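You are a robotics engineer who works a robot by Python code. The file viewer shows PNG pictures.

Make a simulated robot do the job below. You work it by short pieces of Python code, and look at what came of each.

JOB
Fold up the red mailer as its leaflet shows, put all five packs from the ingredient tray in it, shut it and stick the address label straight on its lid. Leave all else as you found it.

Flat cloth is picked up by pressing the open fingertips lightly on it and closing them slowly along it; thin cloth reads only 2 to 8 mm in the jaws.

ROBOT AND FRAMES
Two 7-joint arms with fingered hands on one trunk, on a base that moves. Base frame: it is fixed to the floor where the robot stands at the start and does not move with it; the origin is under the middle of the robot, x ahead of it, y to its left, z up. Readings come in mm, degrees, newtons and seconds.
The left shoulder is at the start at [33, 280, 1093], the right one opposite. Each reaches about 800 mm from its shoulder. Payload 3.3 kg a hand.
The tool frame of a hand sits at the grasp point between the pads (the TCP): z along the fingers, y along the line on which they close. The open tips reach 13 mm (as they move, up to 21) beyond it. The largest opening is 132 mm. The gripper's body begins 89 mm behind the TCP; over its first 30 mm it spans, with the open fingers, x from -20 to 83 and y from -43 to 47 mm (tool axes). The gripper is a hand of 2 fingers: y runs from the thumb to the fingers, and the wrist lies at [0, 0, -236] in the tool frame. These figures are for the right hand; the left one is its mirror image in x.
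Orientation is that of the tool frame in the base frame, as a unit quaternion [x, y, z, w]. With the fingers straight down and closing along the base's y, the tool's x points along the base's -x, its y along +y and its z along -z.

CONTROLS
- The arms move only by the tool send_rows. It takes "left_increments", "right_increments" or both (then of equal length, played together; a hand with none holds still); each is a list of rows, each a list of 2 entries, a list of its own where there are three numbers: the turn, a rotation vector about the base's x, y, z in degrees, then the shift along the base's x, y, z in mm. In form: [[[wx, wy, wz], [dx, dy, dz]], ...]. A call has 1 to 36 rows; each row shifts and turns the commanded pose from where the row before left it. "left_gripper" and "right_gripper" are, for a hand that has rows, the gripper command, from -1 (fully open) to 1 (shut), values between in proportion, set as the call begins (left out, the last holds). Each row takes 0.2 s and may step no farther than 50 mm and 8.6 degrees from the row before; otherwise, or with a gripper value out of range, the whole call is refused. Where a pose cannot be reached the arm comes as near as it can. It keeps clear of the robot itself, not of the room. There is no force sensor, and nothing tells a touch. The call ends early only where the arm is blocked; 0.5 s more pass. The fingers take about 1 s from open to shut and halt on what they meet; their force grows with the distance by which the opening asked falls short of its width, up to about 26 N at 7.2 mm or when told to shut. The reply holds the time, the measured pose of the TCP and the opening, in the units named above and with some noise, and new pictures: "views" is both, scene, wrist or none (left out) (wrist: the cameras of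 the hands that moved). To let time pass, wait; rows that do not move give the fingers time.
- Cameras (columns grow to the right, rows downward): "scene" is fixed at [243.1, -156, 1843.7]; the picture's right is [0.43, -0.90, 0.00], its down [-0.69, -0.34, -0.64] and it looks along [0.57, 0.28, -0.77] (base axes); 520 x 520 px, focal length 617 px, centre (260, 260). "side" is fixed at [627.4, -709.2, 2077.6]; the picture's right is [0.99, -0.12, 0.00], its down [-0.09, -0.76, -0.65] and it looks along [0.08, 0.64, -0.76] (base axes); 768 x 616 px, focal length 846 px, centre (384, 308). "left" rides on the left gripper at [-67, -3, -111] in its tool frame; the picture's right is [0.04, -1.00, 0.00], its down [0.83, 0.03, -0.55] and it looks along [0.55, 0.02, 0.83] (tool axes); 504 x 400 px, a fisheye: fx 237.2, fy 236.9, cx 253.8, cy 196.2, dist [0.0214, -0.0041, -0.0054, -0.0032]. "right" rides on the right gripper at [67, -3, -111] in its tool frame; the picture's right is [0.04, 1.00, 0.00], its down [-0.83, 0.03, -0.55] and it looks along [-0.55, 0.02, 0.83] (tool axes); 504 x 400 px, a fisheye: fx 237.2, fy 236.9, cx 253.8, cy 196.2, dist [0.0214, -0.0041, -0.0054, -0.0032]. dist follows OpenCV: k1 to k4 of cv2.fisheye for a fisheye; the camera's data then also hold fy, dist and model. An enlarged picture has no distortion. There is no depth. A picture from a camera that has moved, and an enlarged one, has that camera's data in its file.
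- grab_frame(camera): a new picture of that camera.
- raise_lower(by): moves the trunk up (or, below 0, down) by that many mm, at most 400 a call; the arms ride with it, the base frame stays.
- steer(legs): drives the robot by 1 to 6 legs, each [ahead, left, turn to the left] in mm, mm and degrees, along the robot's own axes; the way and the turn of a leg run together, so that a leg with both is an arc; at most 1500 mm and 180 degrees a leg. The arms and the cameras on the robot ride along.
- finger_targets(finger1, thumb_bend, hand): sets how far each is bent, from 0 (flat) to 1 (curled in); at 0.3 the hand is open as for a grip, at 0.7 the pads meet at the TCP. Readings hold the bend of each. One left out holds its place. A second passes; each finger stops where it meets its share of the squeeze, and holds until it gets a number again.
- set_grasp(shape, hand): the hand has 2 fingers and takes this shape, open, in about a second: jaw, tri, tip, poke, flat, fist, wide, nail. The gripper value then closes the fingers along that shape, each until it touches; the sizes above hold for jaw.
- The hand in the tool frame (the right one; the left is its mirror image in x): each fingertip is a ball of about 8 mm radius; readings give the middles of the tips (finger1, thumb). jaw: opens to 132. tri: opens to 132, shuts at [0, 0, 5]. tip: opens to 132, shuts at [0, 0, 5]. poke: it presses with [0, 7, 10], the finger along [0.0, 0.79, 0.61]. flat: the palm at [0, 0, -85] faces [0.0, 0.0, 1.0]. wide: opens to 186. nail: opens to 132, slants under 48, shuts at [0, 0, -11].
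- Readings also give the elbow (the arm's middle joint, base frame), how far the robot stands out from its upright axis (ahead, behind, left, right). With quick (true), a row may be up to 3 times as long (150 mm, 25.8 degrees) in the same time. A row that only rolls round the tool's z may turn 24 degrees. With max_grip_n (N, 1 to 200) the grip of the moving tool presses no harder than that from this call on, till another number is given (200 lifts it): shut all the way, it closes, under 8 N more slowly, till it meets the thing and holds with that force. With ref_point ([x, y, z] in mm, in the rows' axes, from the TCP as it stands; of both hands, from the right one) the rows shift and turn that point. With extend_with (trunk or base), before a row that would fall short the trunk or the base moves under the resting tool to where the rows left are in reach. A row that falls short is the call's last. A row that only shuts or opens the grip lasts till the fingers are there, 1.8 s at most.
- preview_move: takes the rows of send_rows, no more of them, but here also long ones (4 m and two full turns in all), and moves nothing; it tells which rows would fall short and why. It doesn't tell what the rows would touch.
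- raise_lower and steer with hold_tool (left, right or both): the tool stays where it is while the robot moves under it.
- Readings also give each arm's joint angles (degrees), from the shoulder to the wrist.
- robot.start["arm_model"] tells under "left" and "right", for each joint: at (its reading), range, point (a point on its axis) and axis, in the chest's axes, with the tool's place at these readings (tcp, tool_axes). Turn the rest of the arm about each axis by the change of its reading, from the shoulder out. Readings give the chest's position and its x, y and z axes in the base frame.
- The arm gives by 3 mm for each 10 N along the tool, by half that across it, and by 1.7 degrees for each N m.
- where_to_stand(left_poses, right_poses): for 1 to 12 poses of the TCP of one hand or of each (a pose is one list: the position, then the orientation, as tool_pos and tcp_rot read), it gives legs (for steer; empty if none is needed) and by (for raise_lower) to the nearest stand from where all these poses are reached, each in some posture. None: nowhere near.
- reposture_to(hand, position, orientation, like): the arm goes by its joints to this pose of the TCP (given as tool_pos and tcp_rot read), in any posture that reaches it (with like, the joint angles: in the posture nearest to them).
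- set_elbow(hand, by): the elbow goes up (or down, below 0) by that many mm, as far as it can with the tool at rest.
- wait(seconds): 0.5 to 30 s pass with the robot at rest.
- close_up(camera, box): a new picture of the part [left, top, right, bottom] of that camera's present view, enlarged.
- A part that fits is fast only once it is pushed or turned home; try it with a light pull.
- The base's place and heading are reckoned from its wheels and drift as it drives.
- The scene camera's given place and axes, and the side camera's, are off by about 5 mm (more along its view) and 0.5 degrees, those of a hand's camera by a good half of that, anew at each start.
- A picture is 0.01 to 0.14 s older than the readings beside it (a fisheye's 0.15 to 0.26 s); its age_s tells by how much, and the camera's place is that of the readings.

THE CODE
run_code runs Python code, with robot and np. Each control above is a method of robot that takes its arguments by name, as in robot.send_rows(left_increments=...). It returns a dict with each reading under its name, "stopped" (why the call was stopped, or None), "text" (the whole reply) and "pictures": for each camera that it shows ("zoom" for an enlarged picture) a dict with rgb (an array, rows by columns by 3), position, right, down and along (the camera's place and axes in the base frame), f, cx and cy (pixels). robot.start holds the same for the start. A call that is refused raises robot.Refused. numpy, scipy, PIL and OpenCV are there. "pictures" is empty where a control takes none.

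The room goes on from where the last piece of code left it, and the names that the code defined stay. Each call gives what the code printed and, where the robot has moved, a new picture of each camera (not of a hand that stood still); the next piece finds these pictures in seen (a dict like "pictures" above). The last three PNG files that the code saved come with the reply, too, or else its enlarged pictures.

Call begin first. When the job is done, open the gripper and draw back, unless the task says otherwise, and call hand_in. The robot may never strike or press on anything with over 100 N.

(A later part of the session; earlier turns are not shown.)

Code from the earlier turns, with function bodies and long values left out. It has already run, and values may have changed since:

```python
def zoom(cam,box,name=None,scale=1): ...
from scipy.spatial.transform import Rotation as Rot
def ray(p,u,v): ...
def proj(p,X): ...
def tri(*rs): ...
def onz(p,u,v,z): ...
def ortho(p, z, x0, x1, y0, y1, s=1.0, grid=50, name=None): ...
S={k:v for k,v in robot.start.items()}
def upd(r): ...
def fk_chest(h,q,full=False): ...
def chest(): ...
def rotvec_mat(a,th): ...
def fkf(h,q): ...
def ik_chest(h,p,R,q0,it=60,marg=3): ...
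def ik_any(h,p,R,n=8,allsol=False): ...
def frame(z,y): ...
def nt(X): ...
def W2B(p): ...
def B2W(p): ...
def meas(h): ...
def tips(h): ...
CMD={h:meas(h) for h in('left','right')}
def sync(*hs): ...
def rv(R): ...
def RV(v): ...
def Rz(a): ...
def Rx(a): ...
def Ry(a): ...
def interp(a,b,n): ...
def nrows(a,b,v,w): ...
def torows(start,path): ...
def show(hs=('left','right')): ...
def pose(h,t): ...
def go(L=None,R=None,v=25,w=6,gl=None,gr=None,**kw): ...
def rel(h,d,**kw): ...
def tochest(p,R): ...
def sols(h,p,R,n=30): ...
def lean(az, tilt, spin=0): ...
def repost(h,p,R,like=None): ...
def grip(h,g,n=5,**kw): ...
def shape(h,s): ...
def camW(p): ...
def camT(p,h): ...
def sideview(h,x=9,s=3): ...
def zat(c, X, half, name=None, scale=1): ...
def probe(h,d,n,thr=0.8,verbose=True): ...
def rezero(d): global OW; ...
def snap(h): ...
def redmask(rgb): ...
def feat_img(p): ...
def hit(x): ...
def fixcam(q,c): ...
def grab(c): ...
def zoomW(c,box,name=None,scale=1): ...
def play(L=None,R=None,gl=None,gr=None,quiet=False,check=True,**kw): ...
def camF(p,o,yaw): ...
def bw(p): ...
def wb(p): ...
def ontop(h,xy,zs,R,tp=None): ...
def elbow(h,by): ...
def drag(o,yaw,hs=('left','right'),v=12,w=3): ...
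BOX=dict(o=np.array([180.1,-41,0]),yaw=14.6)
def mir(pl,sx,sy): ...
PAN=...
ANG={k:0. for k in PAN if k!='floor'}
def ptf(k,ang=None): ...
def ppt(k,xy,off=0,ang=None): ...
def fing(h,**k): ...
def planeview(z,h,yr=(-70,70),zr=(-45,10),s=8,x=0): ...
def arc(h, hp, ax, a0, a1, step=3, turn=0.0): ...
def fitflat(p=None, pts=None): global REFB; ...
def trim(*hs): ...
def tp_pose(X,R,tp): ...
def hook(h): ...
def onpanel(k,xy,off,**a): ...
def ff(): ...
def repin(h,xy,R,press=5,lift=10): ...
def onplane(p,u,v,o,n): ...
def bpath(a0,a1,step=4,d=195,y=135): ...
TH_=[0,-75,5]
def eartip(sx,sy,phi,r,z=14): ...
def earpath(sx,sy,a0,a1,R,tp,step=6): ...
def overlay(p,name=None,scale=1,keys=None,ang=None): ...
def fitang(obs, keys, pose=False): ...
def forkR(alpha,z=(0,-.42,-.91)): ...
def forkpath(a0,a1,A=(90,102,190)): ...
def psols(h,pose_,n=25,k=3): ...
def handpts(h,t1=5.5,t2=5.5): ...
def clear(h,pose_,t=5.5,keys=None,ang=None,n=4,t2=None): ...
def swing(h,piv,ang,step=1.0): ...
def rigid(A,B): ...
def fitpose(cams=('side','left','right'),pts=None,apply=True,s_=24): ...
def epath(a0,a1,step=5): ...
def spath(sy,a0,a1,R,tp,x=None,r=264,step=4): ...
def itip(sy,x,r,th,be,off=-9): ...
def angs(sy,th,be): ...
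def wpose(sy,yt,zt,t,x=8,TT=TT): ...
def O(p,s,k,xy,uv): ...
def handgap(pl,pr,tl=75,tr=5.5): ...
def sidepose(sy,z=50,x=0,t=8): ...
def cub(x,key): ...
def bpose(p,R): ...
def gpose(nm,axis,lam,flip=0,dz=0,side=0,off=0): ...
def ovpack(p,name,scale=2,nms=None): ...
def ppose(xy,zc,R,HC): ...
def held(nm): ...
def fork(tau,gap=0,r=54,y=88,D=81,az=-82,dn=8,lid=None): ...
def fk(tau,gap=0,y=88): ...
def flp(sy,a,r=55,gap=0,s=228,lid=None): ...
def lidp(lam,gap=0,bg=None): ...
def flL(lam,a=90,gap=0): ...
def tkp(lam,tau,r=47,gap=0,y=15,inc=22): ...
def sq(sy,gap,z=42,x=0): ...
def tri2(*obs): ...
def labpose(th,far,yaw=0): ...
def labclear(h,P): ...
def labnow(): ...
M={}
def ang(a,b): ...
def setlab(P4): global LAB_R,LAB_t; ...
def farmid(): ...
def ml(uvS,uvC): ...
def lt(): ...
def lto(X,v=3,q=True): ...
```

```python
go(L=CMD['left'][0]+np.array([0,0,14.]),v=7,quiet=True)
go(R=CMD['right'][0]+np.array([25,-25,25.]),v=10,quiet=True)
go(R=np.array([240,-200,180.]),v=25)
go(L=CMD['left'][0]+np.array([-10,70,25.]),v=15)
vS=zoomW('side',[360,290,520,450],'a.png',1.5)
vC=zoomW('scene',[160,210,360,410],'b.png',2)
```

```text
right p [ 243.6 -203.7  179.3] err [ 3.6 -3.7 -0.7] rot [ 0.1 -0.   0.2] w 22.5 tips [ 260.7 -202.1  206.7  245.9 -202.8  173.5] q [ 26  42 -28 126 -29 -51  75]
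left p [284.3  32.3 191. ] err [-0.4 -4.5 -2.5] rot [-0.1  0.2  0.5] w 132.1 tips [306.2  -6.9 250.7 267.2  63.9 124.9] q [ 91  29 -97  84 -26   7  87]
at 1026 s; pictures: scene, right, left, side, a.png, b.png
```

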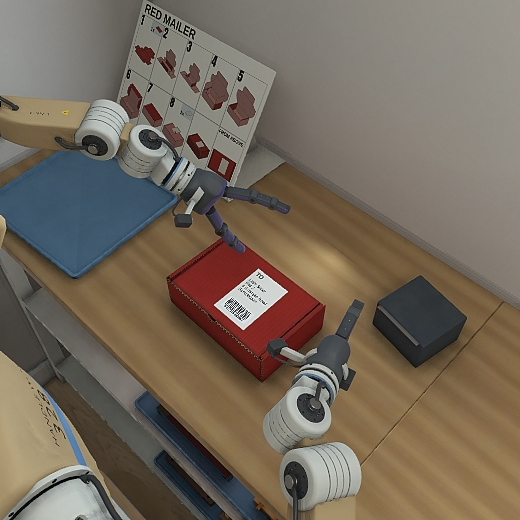

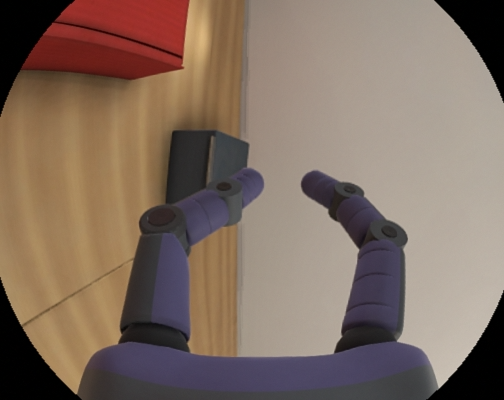

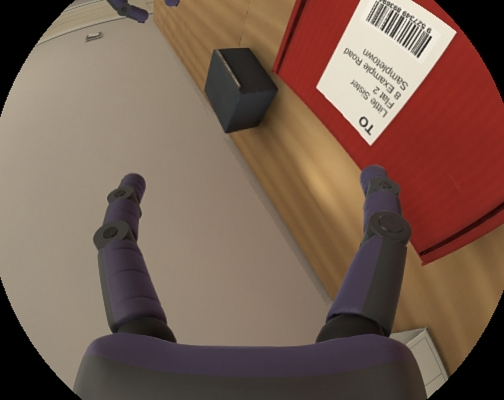

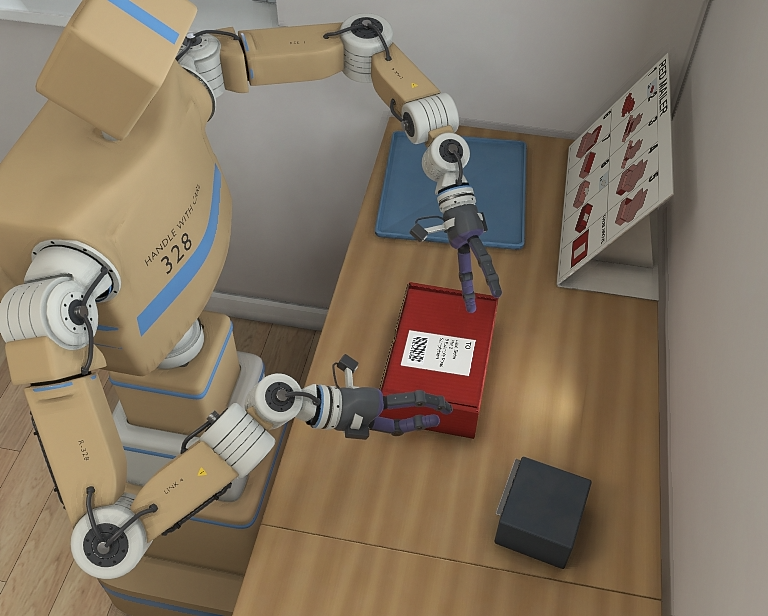

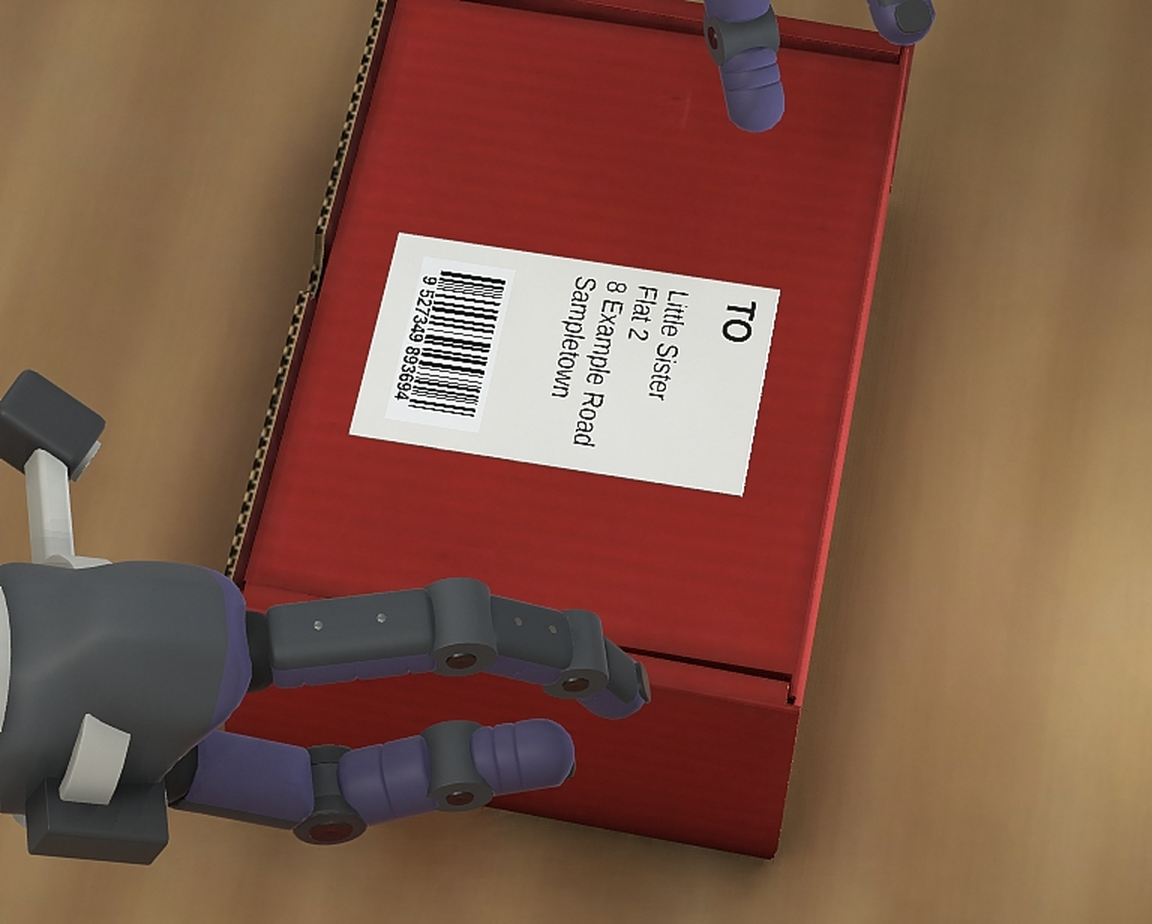

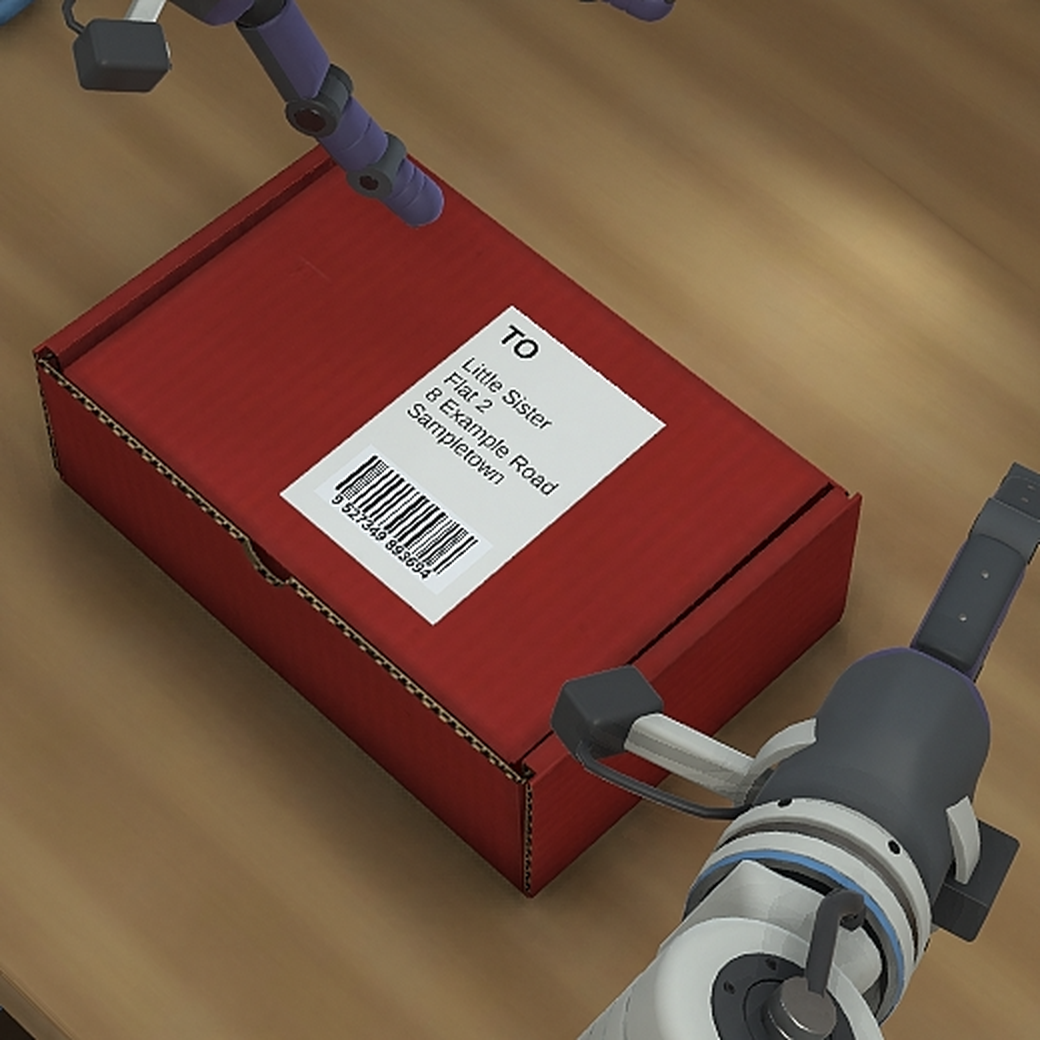

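```python
ml({'nl':(399,232.5),'fl':(780.5,290),'fr':(743,495.5),'nr':(349,434)},{'nl':(280,493.5),'fl':(512,305.5),'fr':(666,425),'nr':(434,625.5)})
print(np.mean([M[k] for k in('nl','fl','fr','nr')],0))
print({k:(v[0],v[3]) if k in('lid','tuck','fL') else None for k,v in PAN.items()})
```

```text
nl [-59.4  19.1  77. ] 0.09
fl [54.7 19.6 79.5] 0.0
fr [ 54.9 -56.5  79.9] 0.12
nr [-59.3 -57.   77. ] 0.16
yaw [0.2 0.2 0.1 0.1]
[ -2.3 -18.7  78.3]
{'floor': None, 'F': None, 'B': None, 'lid': ('B', [(156, -114), (312, -114), (312, 114), (156, 114)]), 'tuck': ('lid', [(312, -109), (367, -109), (379, -104), (384, -92), (384, 92), (379, 104), (367, 109), (312, 109)]), 'eFL': None, 'eBL': None, 'sL': None, 'pL': None, 'iL': None, 'fL': ('lid', [(158, 113), (162, 127), (175, 148), (195, 166), (223, 182), (280, 182), (304, 113)]), 'eFR': None, 'eBR': None, 'sR': None, 'pR': None, 'iR': None, 'fR': None}
at 1026 s; pictures: none, as the robot has not moved
```

```python
RLP=lean(-62,50,208)
def ltop(x): return 78.3+0.024*(x+2.3)
def press(x,y,depth=8,hold=4,look=False):
    zc=ltop(x)+9
    go(L=tp_pose(bw((x,y,zc+14)),RLP,TH_),v=18,w=4,quiet=True)
    d=bw((x,y,zc+5))-bw(lt()); rel('left',d,v=5,quiet=True)
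    a=lt(); off=a[2]-zc
    rel('left',(0,0,-off-depth),v=2.5,quiet=True)
    play(L=[CMD['left']]*hold,quiet=True)
    p,R=meas('left')
    print((x,y),'start',np.round(a,1),'pressed',np.round(lt(),1),'zc',round(zc,1),'tool tip',S['left_fingertips'][1],'err',np.round(p-CMD['left'][0],1),np.round(np.degrees(Rot.from_matrix(R@CMD['left'][1].T).as_rotvec()),1))
    if look:
        zoomW('side',[360,290,520,450],'a.png',1.5); zoomW('scene',[160,210,360,410],'b.png',2)
    rel('left',(0,0,depth+12),v=5,quiet=True)
press(-2,-19,7,look=True)
```

```text
(-2, -19) start [ -1.  -18.8  93.2] pressed [ -2.6 -20.1  85.6] zc 87.3 tool tip [0.0, -74.4, 4.9] err [-2.3 -3.8  2.1] [0.6 0.1 0.2]
at 1033 s; pictures: scene, left, side, a.png, b.png
```

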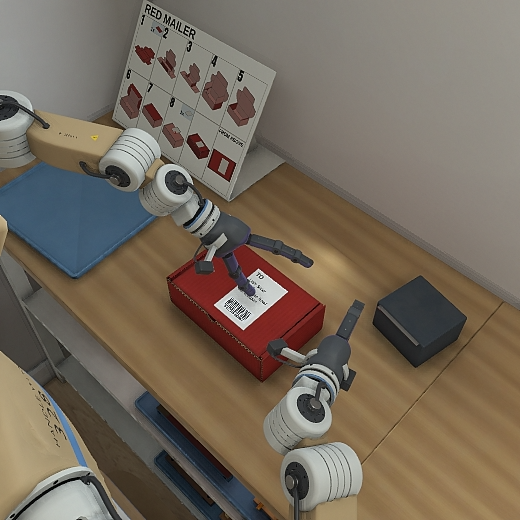

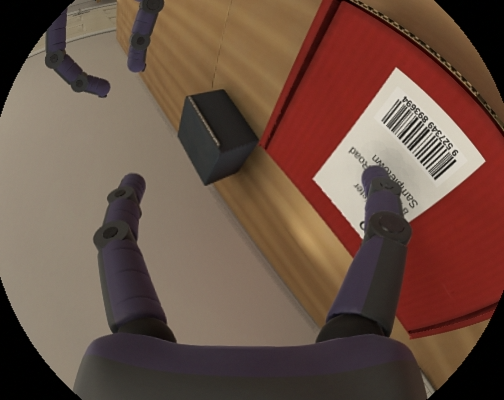

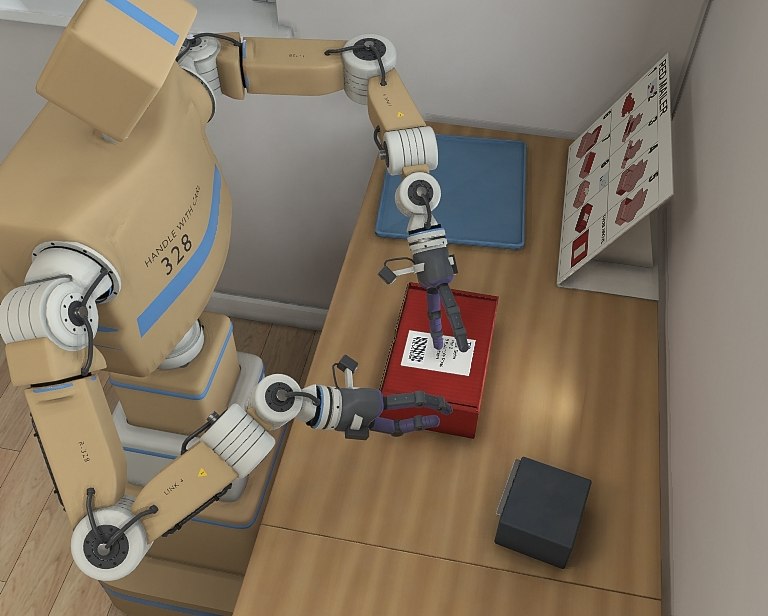

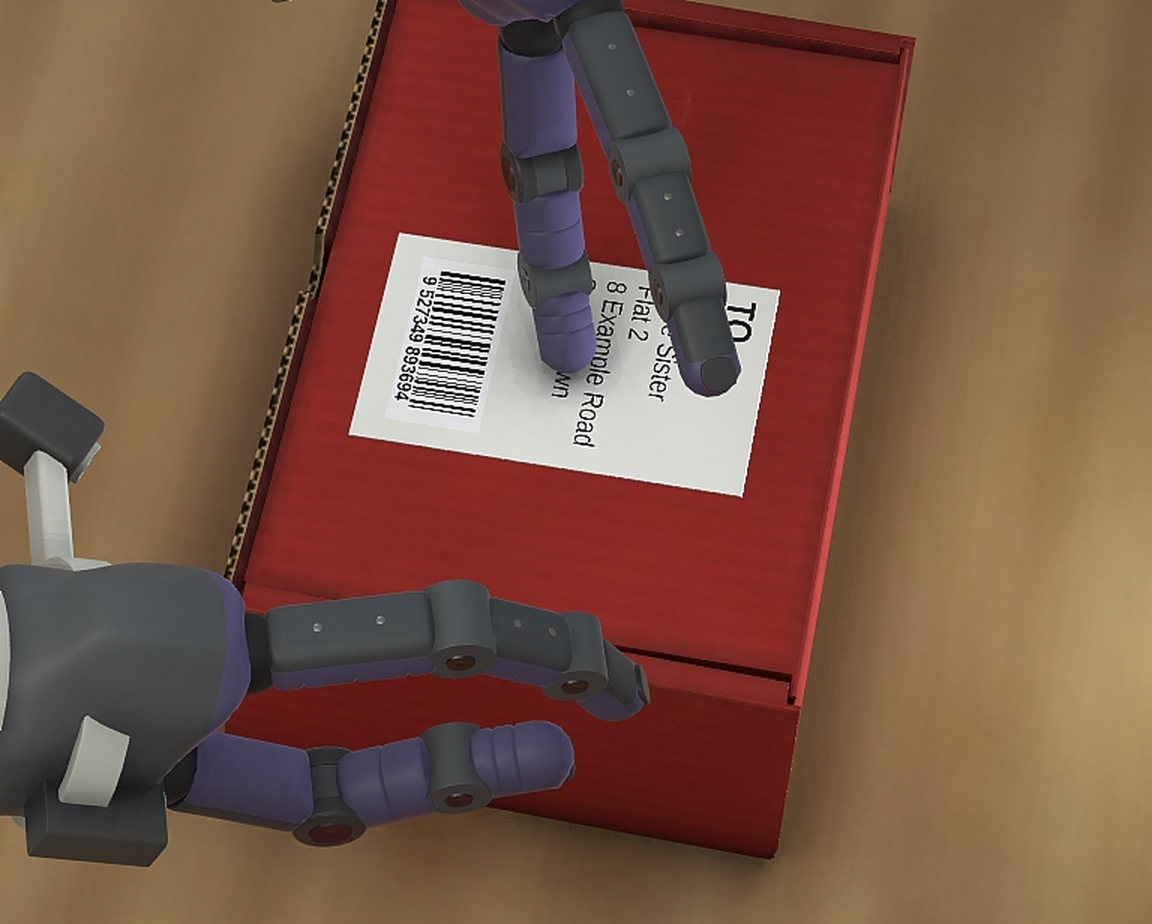

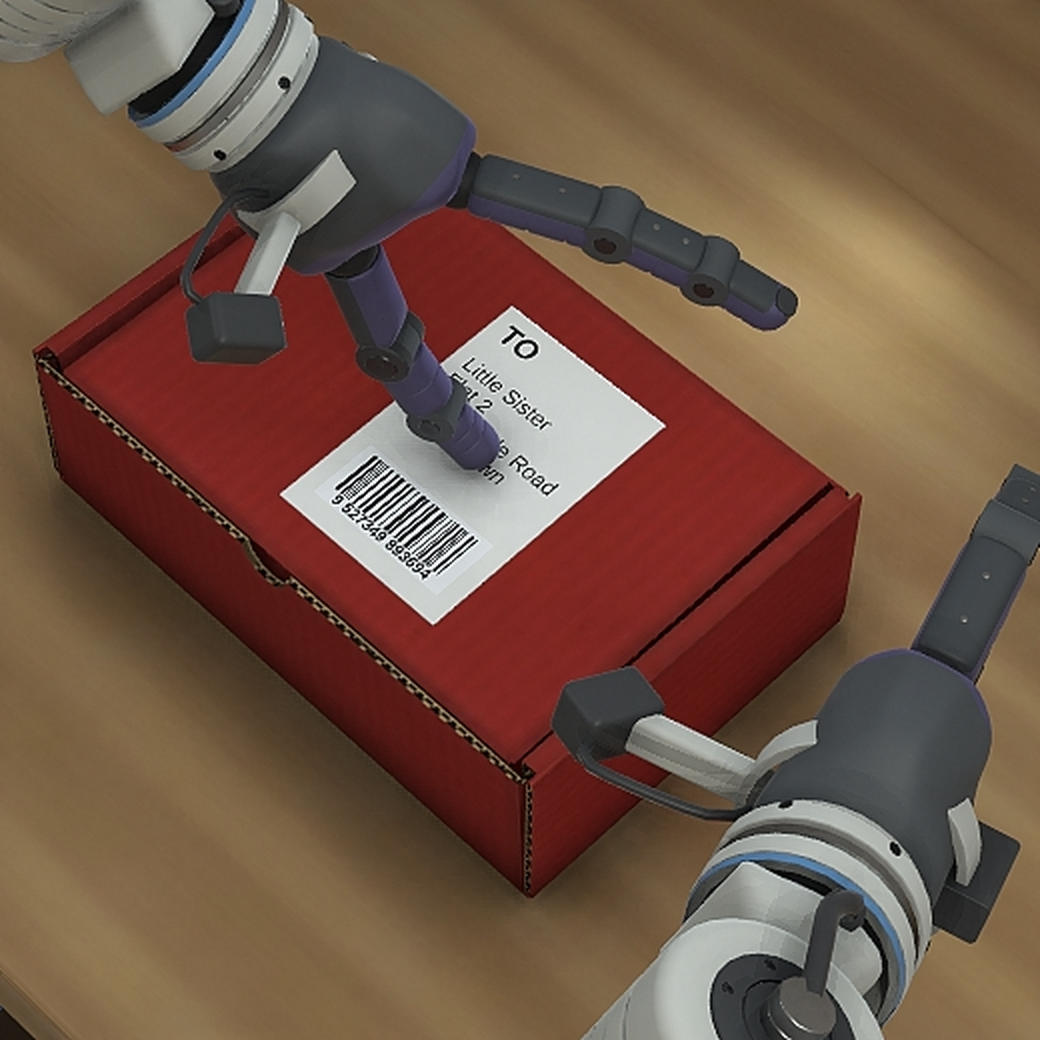

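```python
for x,y in [(-2,-19),(22,-19),(45,-19),(45,9),(45,-47),(14,-47),(-18,-47),(-49,-47)]:
    press(x,y,9,look=(x,y)==(-49,-47))
```

```text
(-2, -19) start [ -0.4 -17.1  90.8] pressed [ -2.7 -18.1  87.5] zc 87.3 tool tip [0.3, -72.9, 4.6] err [-2.  -4.4  3.7] [0.4 0.3 0.2]
(22, -19) start [ 22.7 -19.2  93.2] pressed [ 24.  -17.9  87.5] zc 87.9 tool tip [0.4, -73.0, 5.3] err [-1.5 -3.4  4.5] [0.5 0.3 0.2]
(45, -19) start [ 43.4 -20.8  94. ] pressed [ 44.3 -21.3  88.8] zc 88.4 tool tip [-0.1, -73.0, 4.6] err [-1.  -5.   5.5] [0.6 0.1 0.3]
(45, 9) start [45.8 10.6 93.4] pressed [45.3 10.4 87.1] zc 88.4 tool tip [-0.2, -73.1, 4.5] err [-2.1 -4.6  2.5] [0.6 0.1 0.2]
(45, -47) start [ 44.  -45.8  92.4] pressed [ 44.7 -45.3  86.3] zc 88.4 tool tip [0.3, -74.2, 5.7] err [ 0.2 -5.1  4.6] [1.  0.2 0.3]
(14, -47) start [ 13.2 -47.5  89.7] pressed [ 12.7 -48.7  87.9] zc 87.7 tool tip [-0.5, -72.2, 4.0] err [-1.6 -5.4  3. ] [0.7 0.4 0.3]
(-18, -47) start [-20.9 -46.7  93.1] pressed [-19.6 -48.7  85.1] zc 86.9 tool tip [0.2, -72.8, 5.0] err [-1.1 -5.8  6. ] [0.5 0.1 0.1]
(-49, -47) start [-51.1 -47.2  90.4] pressed [-50.  -47.5  84.9] zc 86.2 tool tip [0.2, -74.0, 5.5] err [-1.6 -5.   4.7] [0.5 0.2 0.2]
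at 1081 s; pictures: scene, left, side, a.png, b.png
```

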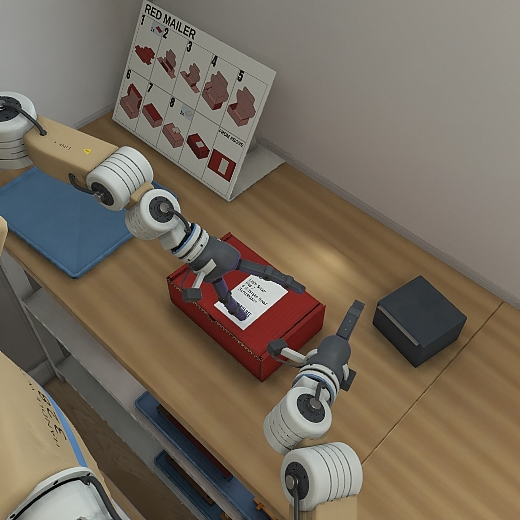

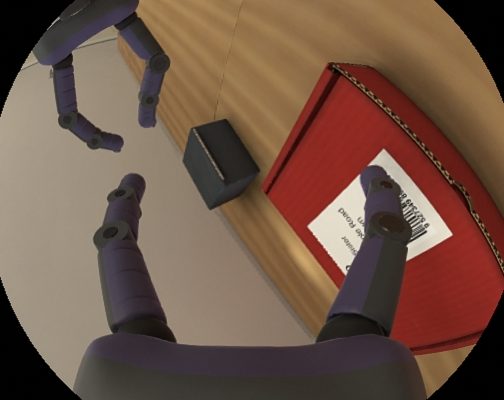

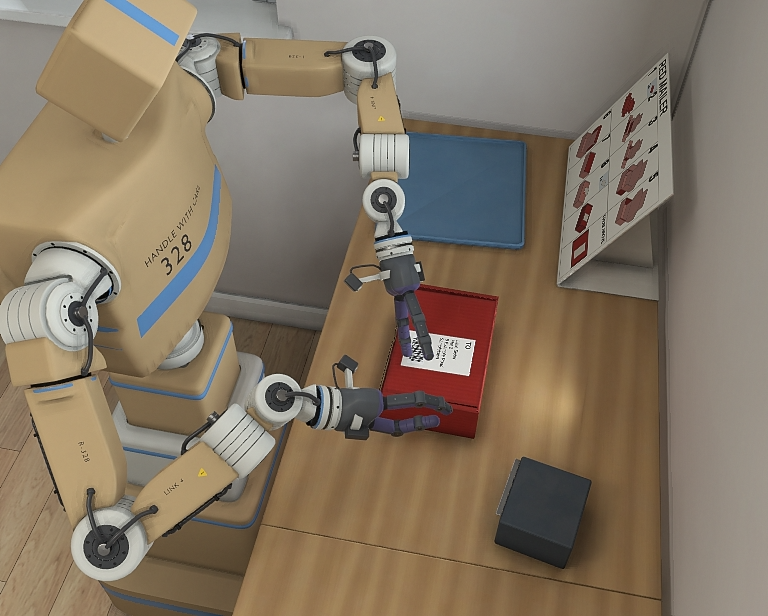

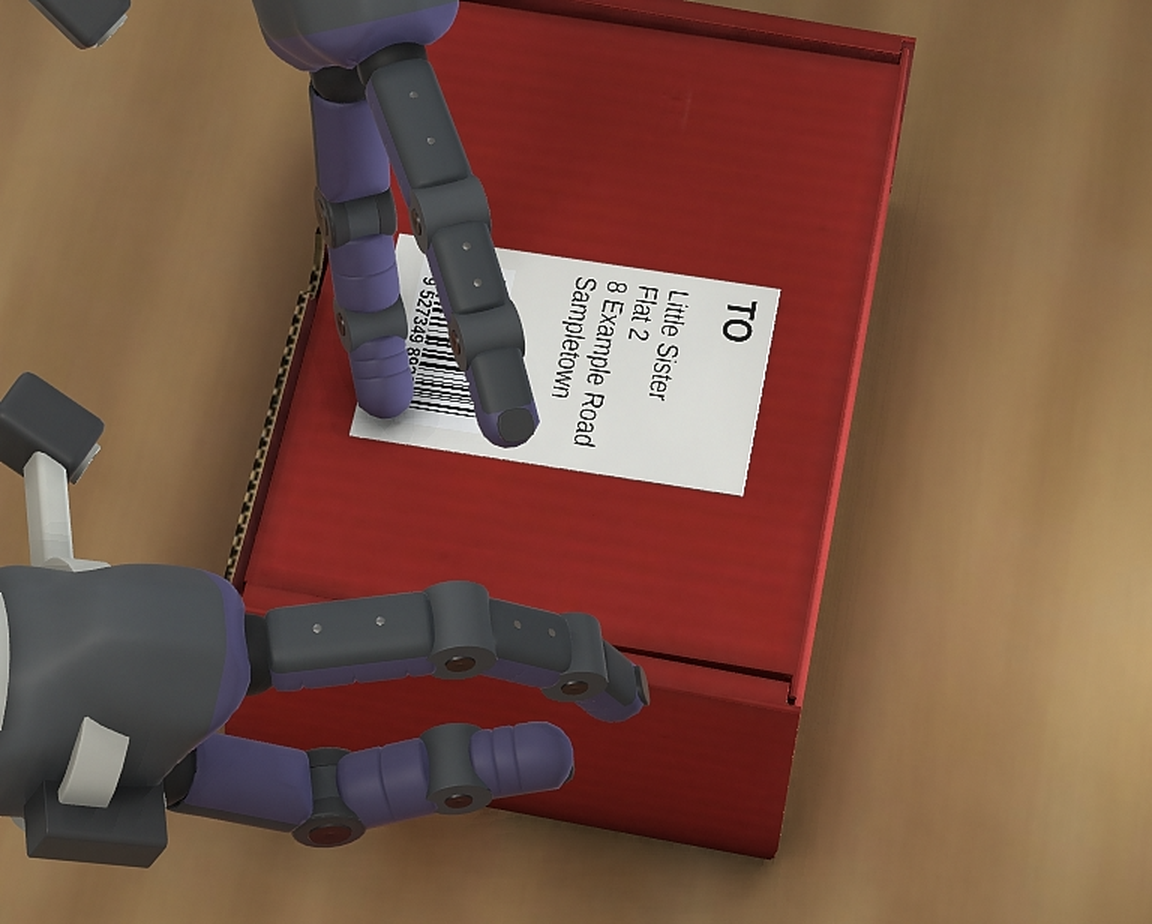

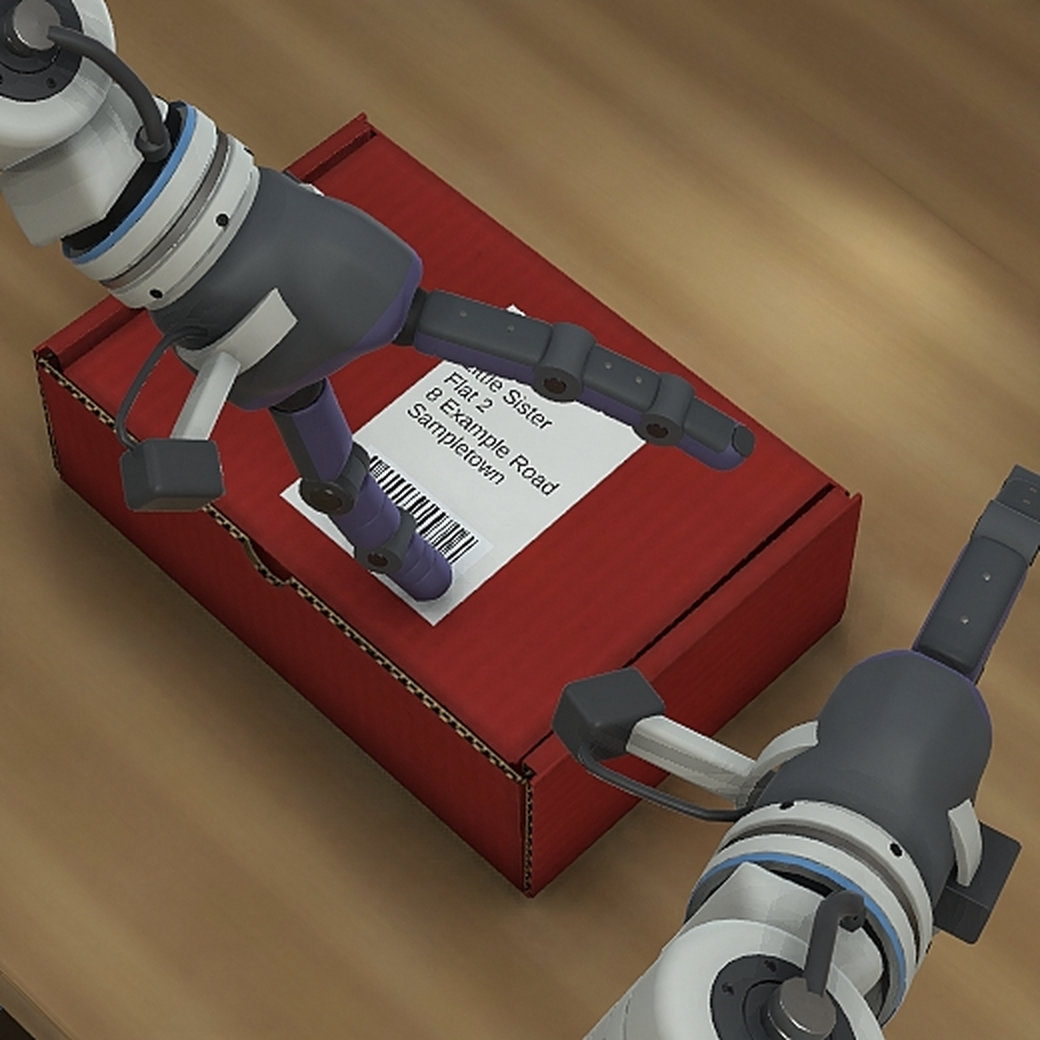

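```python
for x,y in [(-49,-19),(-49,9),(-18,9),(14,9),(-26,-19)]:
    press(x,y,9)
before=zoomW('side',[360,290,520,450],'a.png',1.5)
x,y=-10,-19
zc=ltop(x)+9
go(L=tp_pose(bw((x,y,zc+14)),RLP,TH_),v=18,w=4,quiet=True)
rel('left',bw((x,y,zc+5))-bw(lt()),v=5,quiet=True)
rel('left',(0,0,-(lt()[2]-zc)-5),v=2.5,quiet=True); print(lt())
rel('left',Rz(BOX['yaw'])@np.array([8,0,0.]),v=1.5,quiet=True); print(lt())
rel('left',(0,0,20),v=5,quiet=True)
after=zoomW('side',[360,290,520,450],'b.png',1.5)
```

```text
(-49, -19) start [-47.  -20.1  92.6] pressed [-47.  -20.3  84.6] zc 86.2 tool tip [0.0, -73.3, 6.0] err [-2.2 -4.   3.9] [0.7 0.2 0.1]
(-49, 9) start [-50.4  10.5  91.6] pressed [-51.5  11.   84.9] zc 86.2 tool tip [-0.2, -72.8, 5.7] err [-1.7 -3.3  4.4] [0.7 0.3 0.2]
(-18, 9) start [-18.2  10.6  91.3] pressed [-17.7   9.   85.9] zc 86.9 tool tip [0.3, -73.0, 4.8] err [-1.4 -3.9  3.9] [0.6 0.6 0.4]
(14, 9) start [14.  11.1 91.2] pressed [14.3  7.3 87.9] zc 87.7 tool tip [-0.3, -73.6, 4.4] err [-2.5 -4.1  4. ] [0.4 0.3 0.2]
(-26, -19) start [-25.8 -18.   90.4] pressed [-25.1 -18.9  86.3] zc 86.7 tool tip [0.6, -72.9, 4.7] err [-0.8 -4.   5.6] [0.8 0.3 0.2]
[-10.3 -16.1  86.2]
[ -4.9 -15.   85.8]
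at 1116 s; pictures: scene, left, side, a.png, b.png
```

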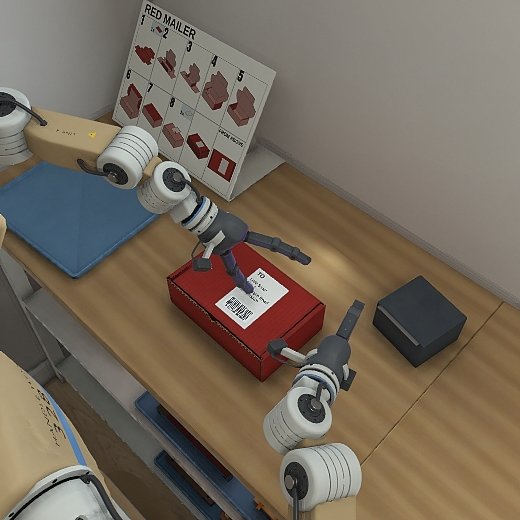

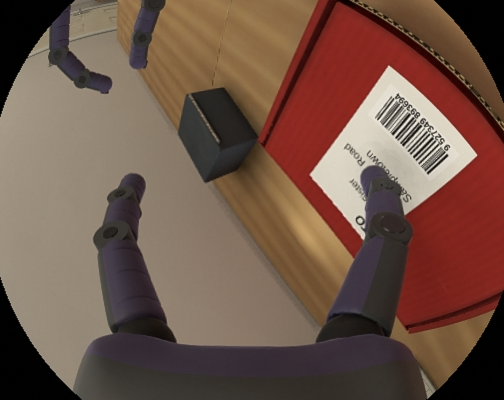

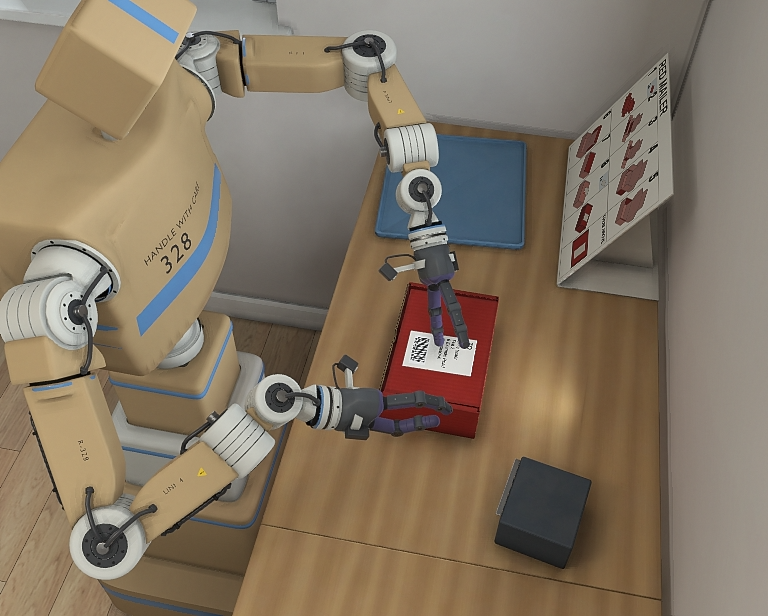

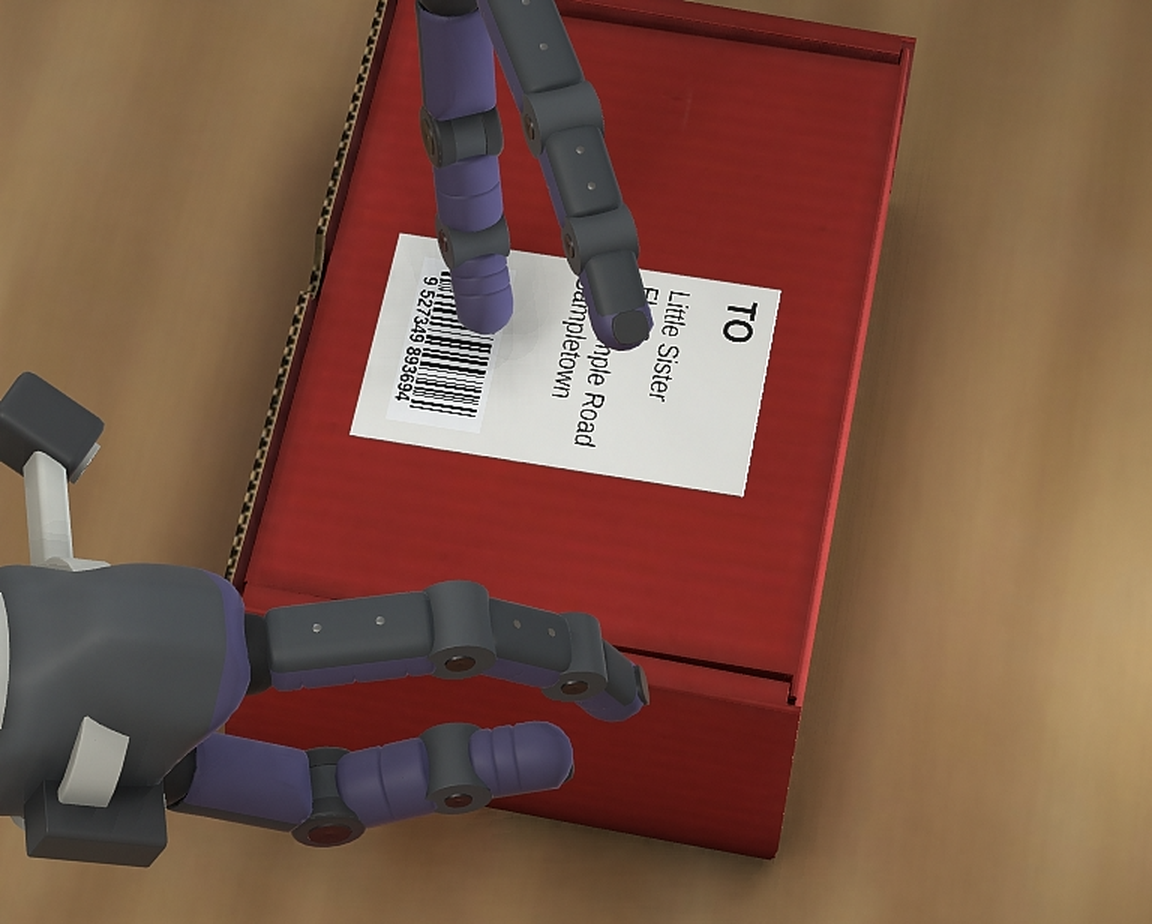

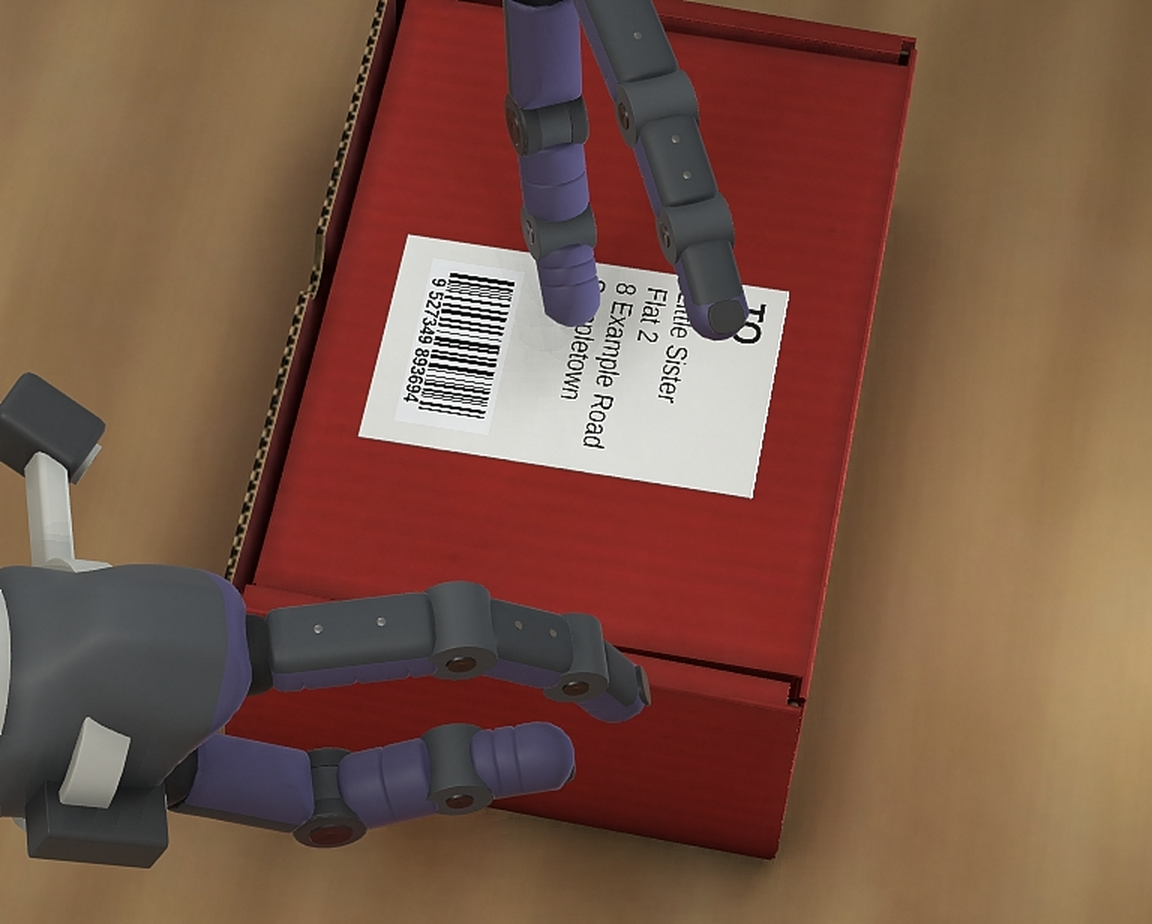

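```python
x,y=-2,-12
zc=ltop(x)+9
go(L=tp_pose(bw((x,y,zc+14)),RLP,TH_),v=18,w=4,quiet=True)
rel('left',bw((x,y,zc+5))-bw(lt()),v=5,quiet=True)
rel('left',(0,0,-(lt()[2]-zc)-6),v=2.5,quiet=True); print(lt())
rel('left',Rz(BOX['yaw'])@np.array([-9,0,0.]),v=1.5,quiet=True); print(lt())
zoomW('side',[360,290,520,450],'a.png',1.5)
rel('left',(0,0,20),v=4,quiet=True)
after2=zoomW('side',[360,290,520,450],'b.png',1.5)
```

```text
[ -2.7 -11.7  86.9]
[ -9.1 -11.   86. ]
at 1121 s; pictures: scene, left, side, a.png, b.png
```

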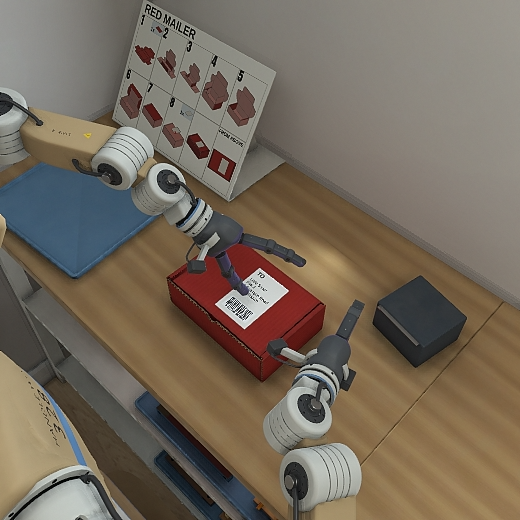

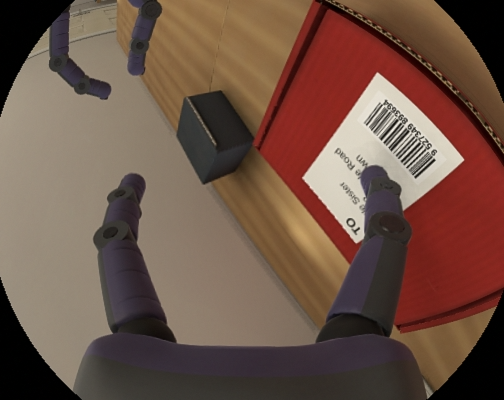

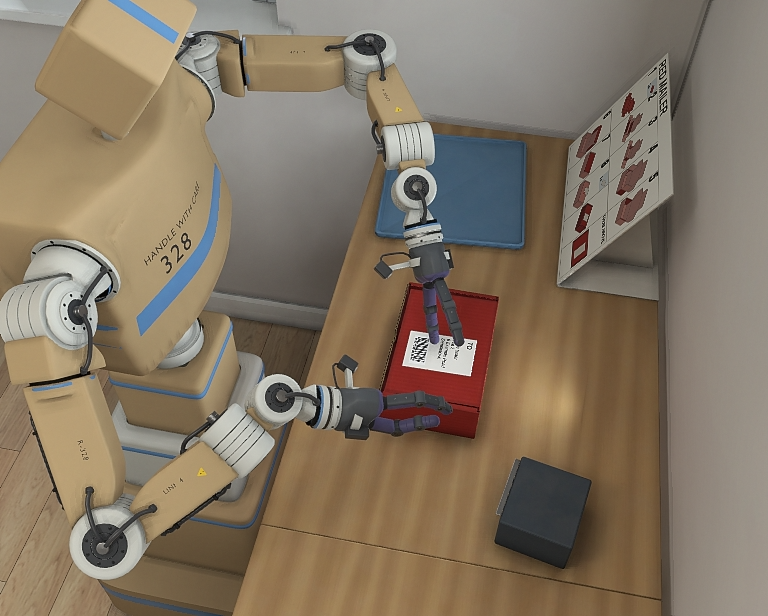

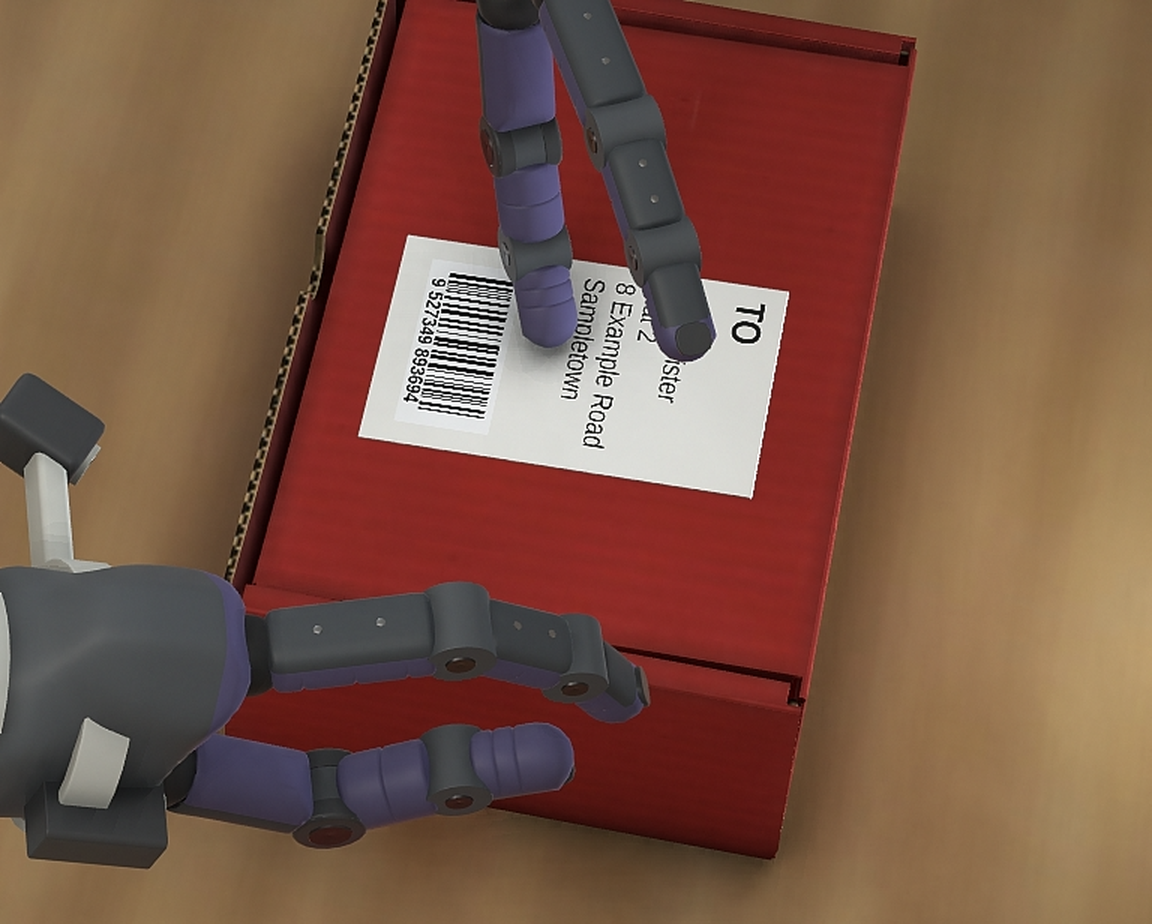

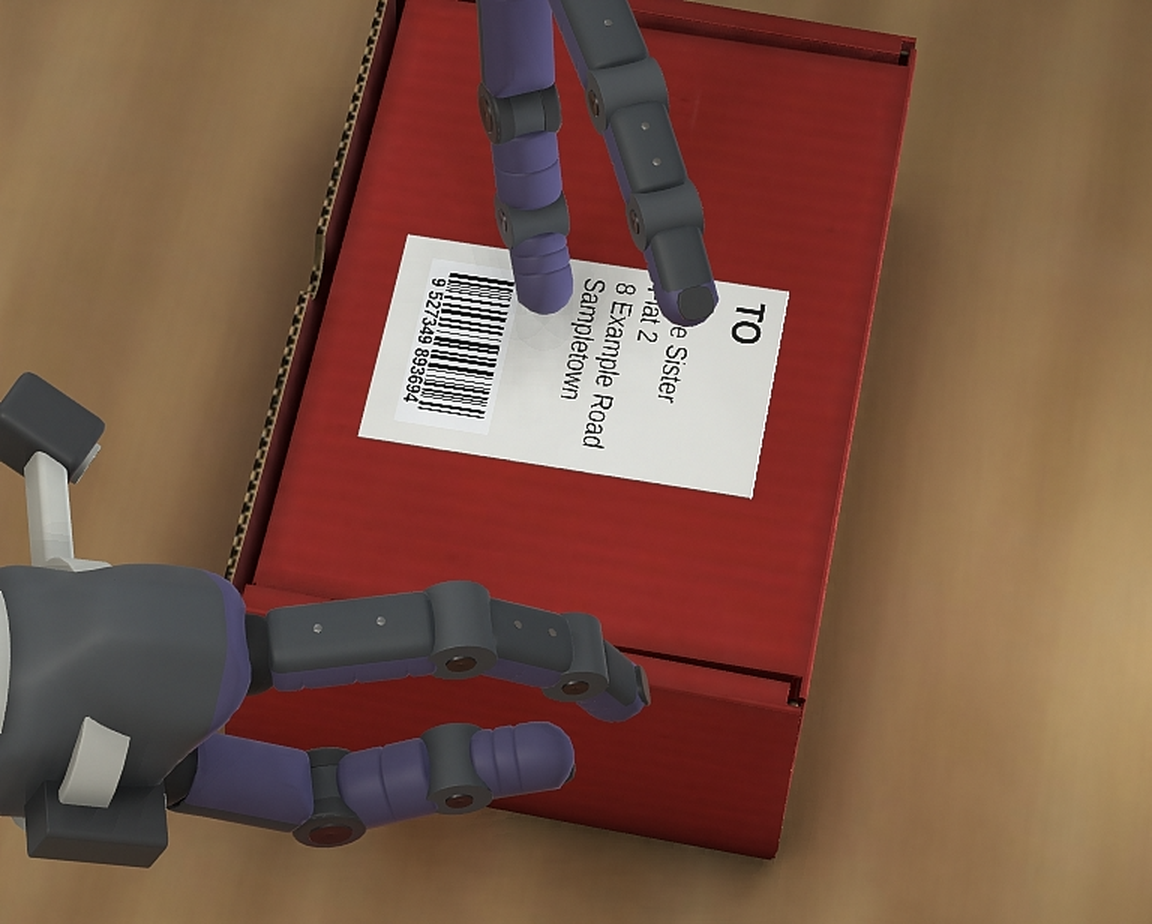

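```python
go(L=CMD['left'][0]+np.array([-20,170,50.]),R=CMD['right'][0]+np.array([0,-70,0.]),v=20)
vS=zoomW('side',[360,270,520,450],'a.png',1.5)
vC=zoomW('scene',[150,200,350,400],'b.png',2)
print(ANG); print(PAN['B'],PAN['F'],PAN['lid'],PAN['tuck'])
```

```text
left p [214.6 135.5 213.1] err [-2.8 -1.3 -0.7] rot [-0.1  0.   0.2] w 131.7 tips [239.9  89.3 266.1 193.4 174.7 153.1] q [100  49 -95 105 -39   9  90]
right p [ 239.7 -269.9  181.1] err [-0.3  0.1  1.1] rot [ 0.  -0.   0.4] w 22.5 tips [ 256.7 -268.2  208.5  241.9 -269.   175.3] q [ 20  54 -21 124 -29 -38  80]
{'F': 88.5, 'B': 89.5, 'lid': 90, 'tuck': 88, 'eFL': 92, 'eBL': 92, 'sL': 90, 'pL': 90, 'iL': 90, 'fL': 88, 'eFR': 92, 'eBR': 92, 'sR': 90, 'pR': 90, 'iR': 90, 'fR': 88}
('floor', (80, 0), (0, -1), [(80, -121), (156, -121), (156, 121), (80, 121)]) ('floor', (-80, 0), (0, 1), [(-80, -121), (-157, -121), (-157, 121), (-80, 121)]) ('B', (156, 0), (0, -1), [(156, -114), (312, -114), (312, 114), (156, 114)]) ('lid', (312, 0), (0, -1), [(312, -109), (367, -109), (379, -104), (384, -92), (384, 92), (379, 104), (367, 109), (312, 109)])
at 1124 s; pictures: scene, right, left, side, a.png, b.png
```

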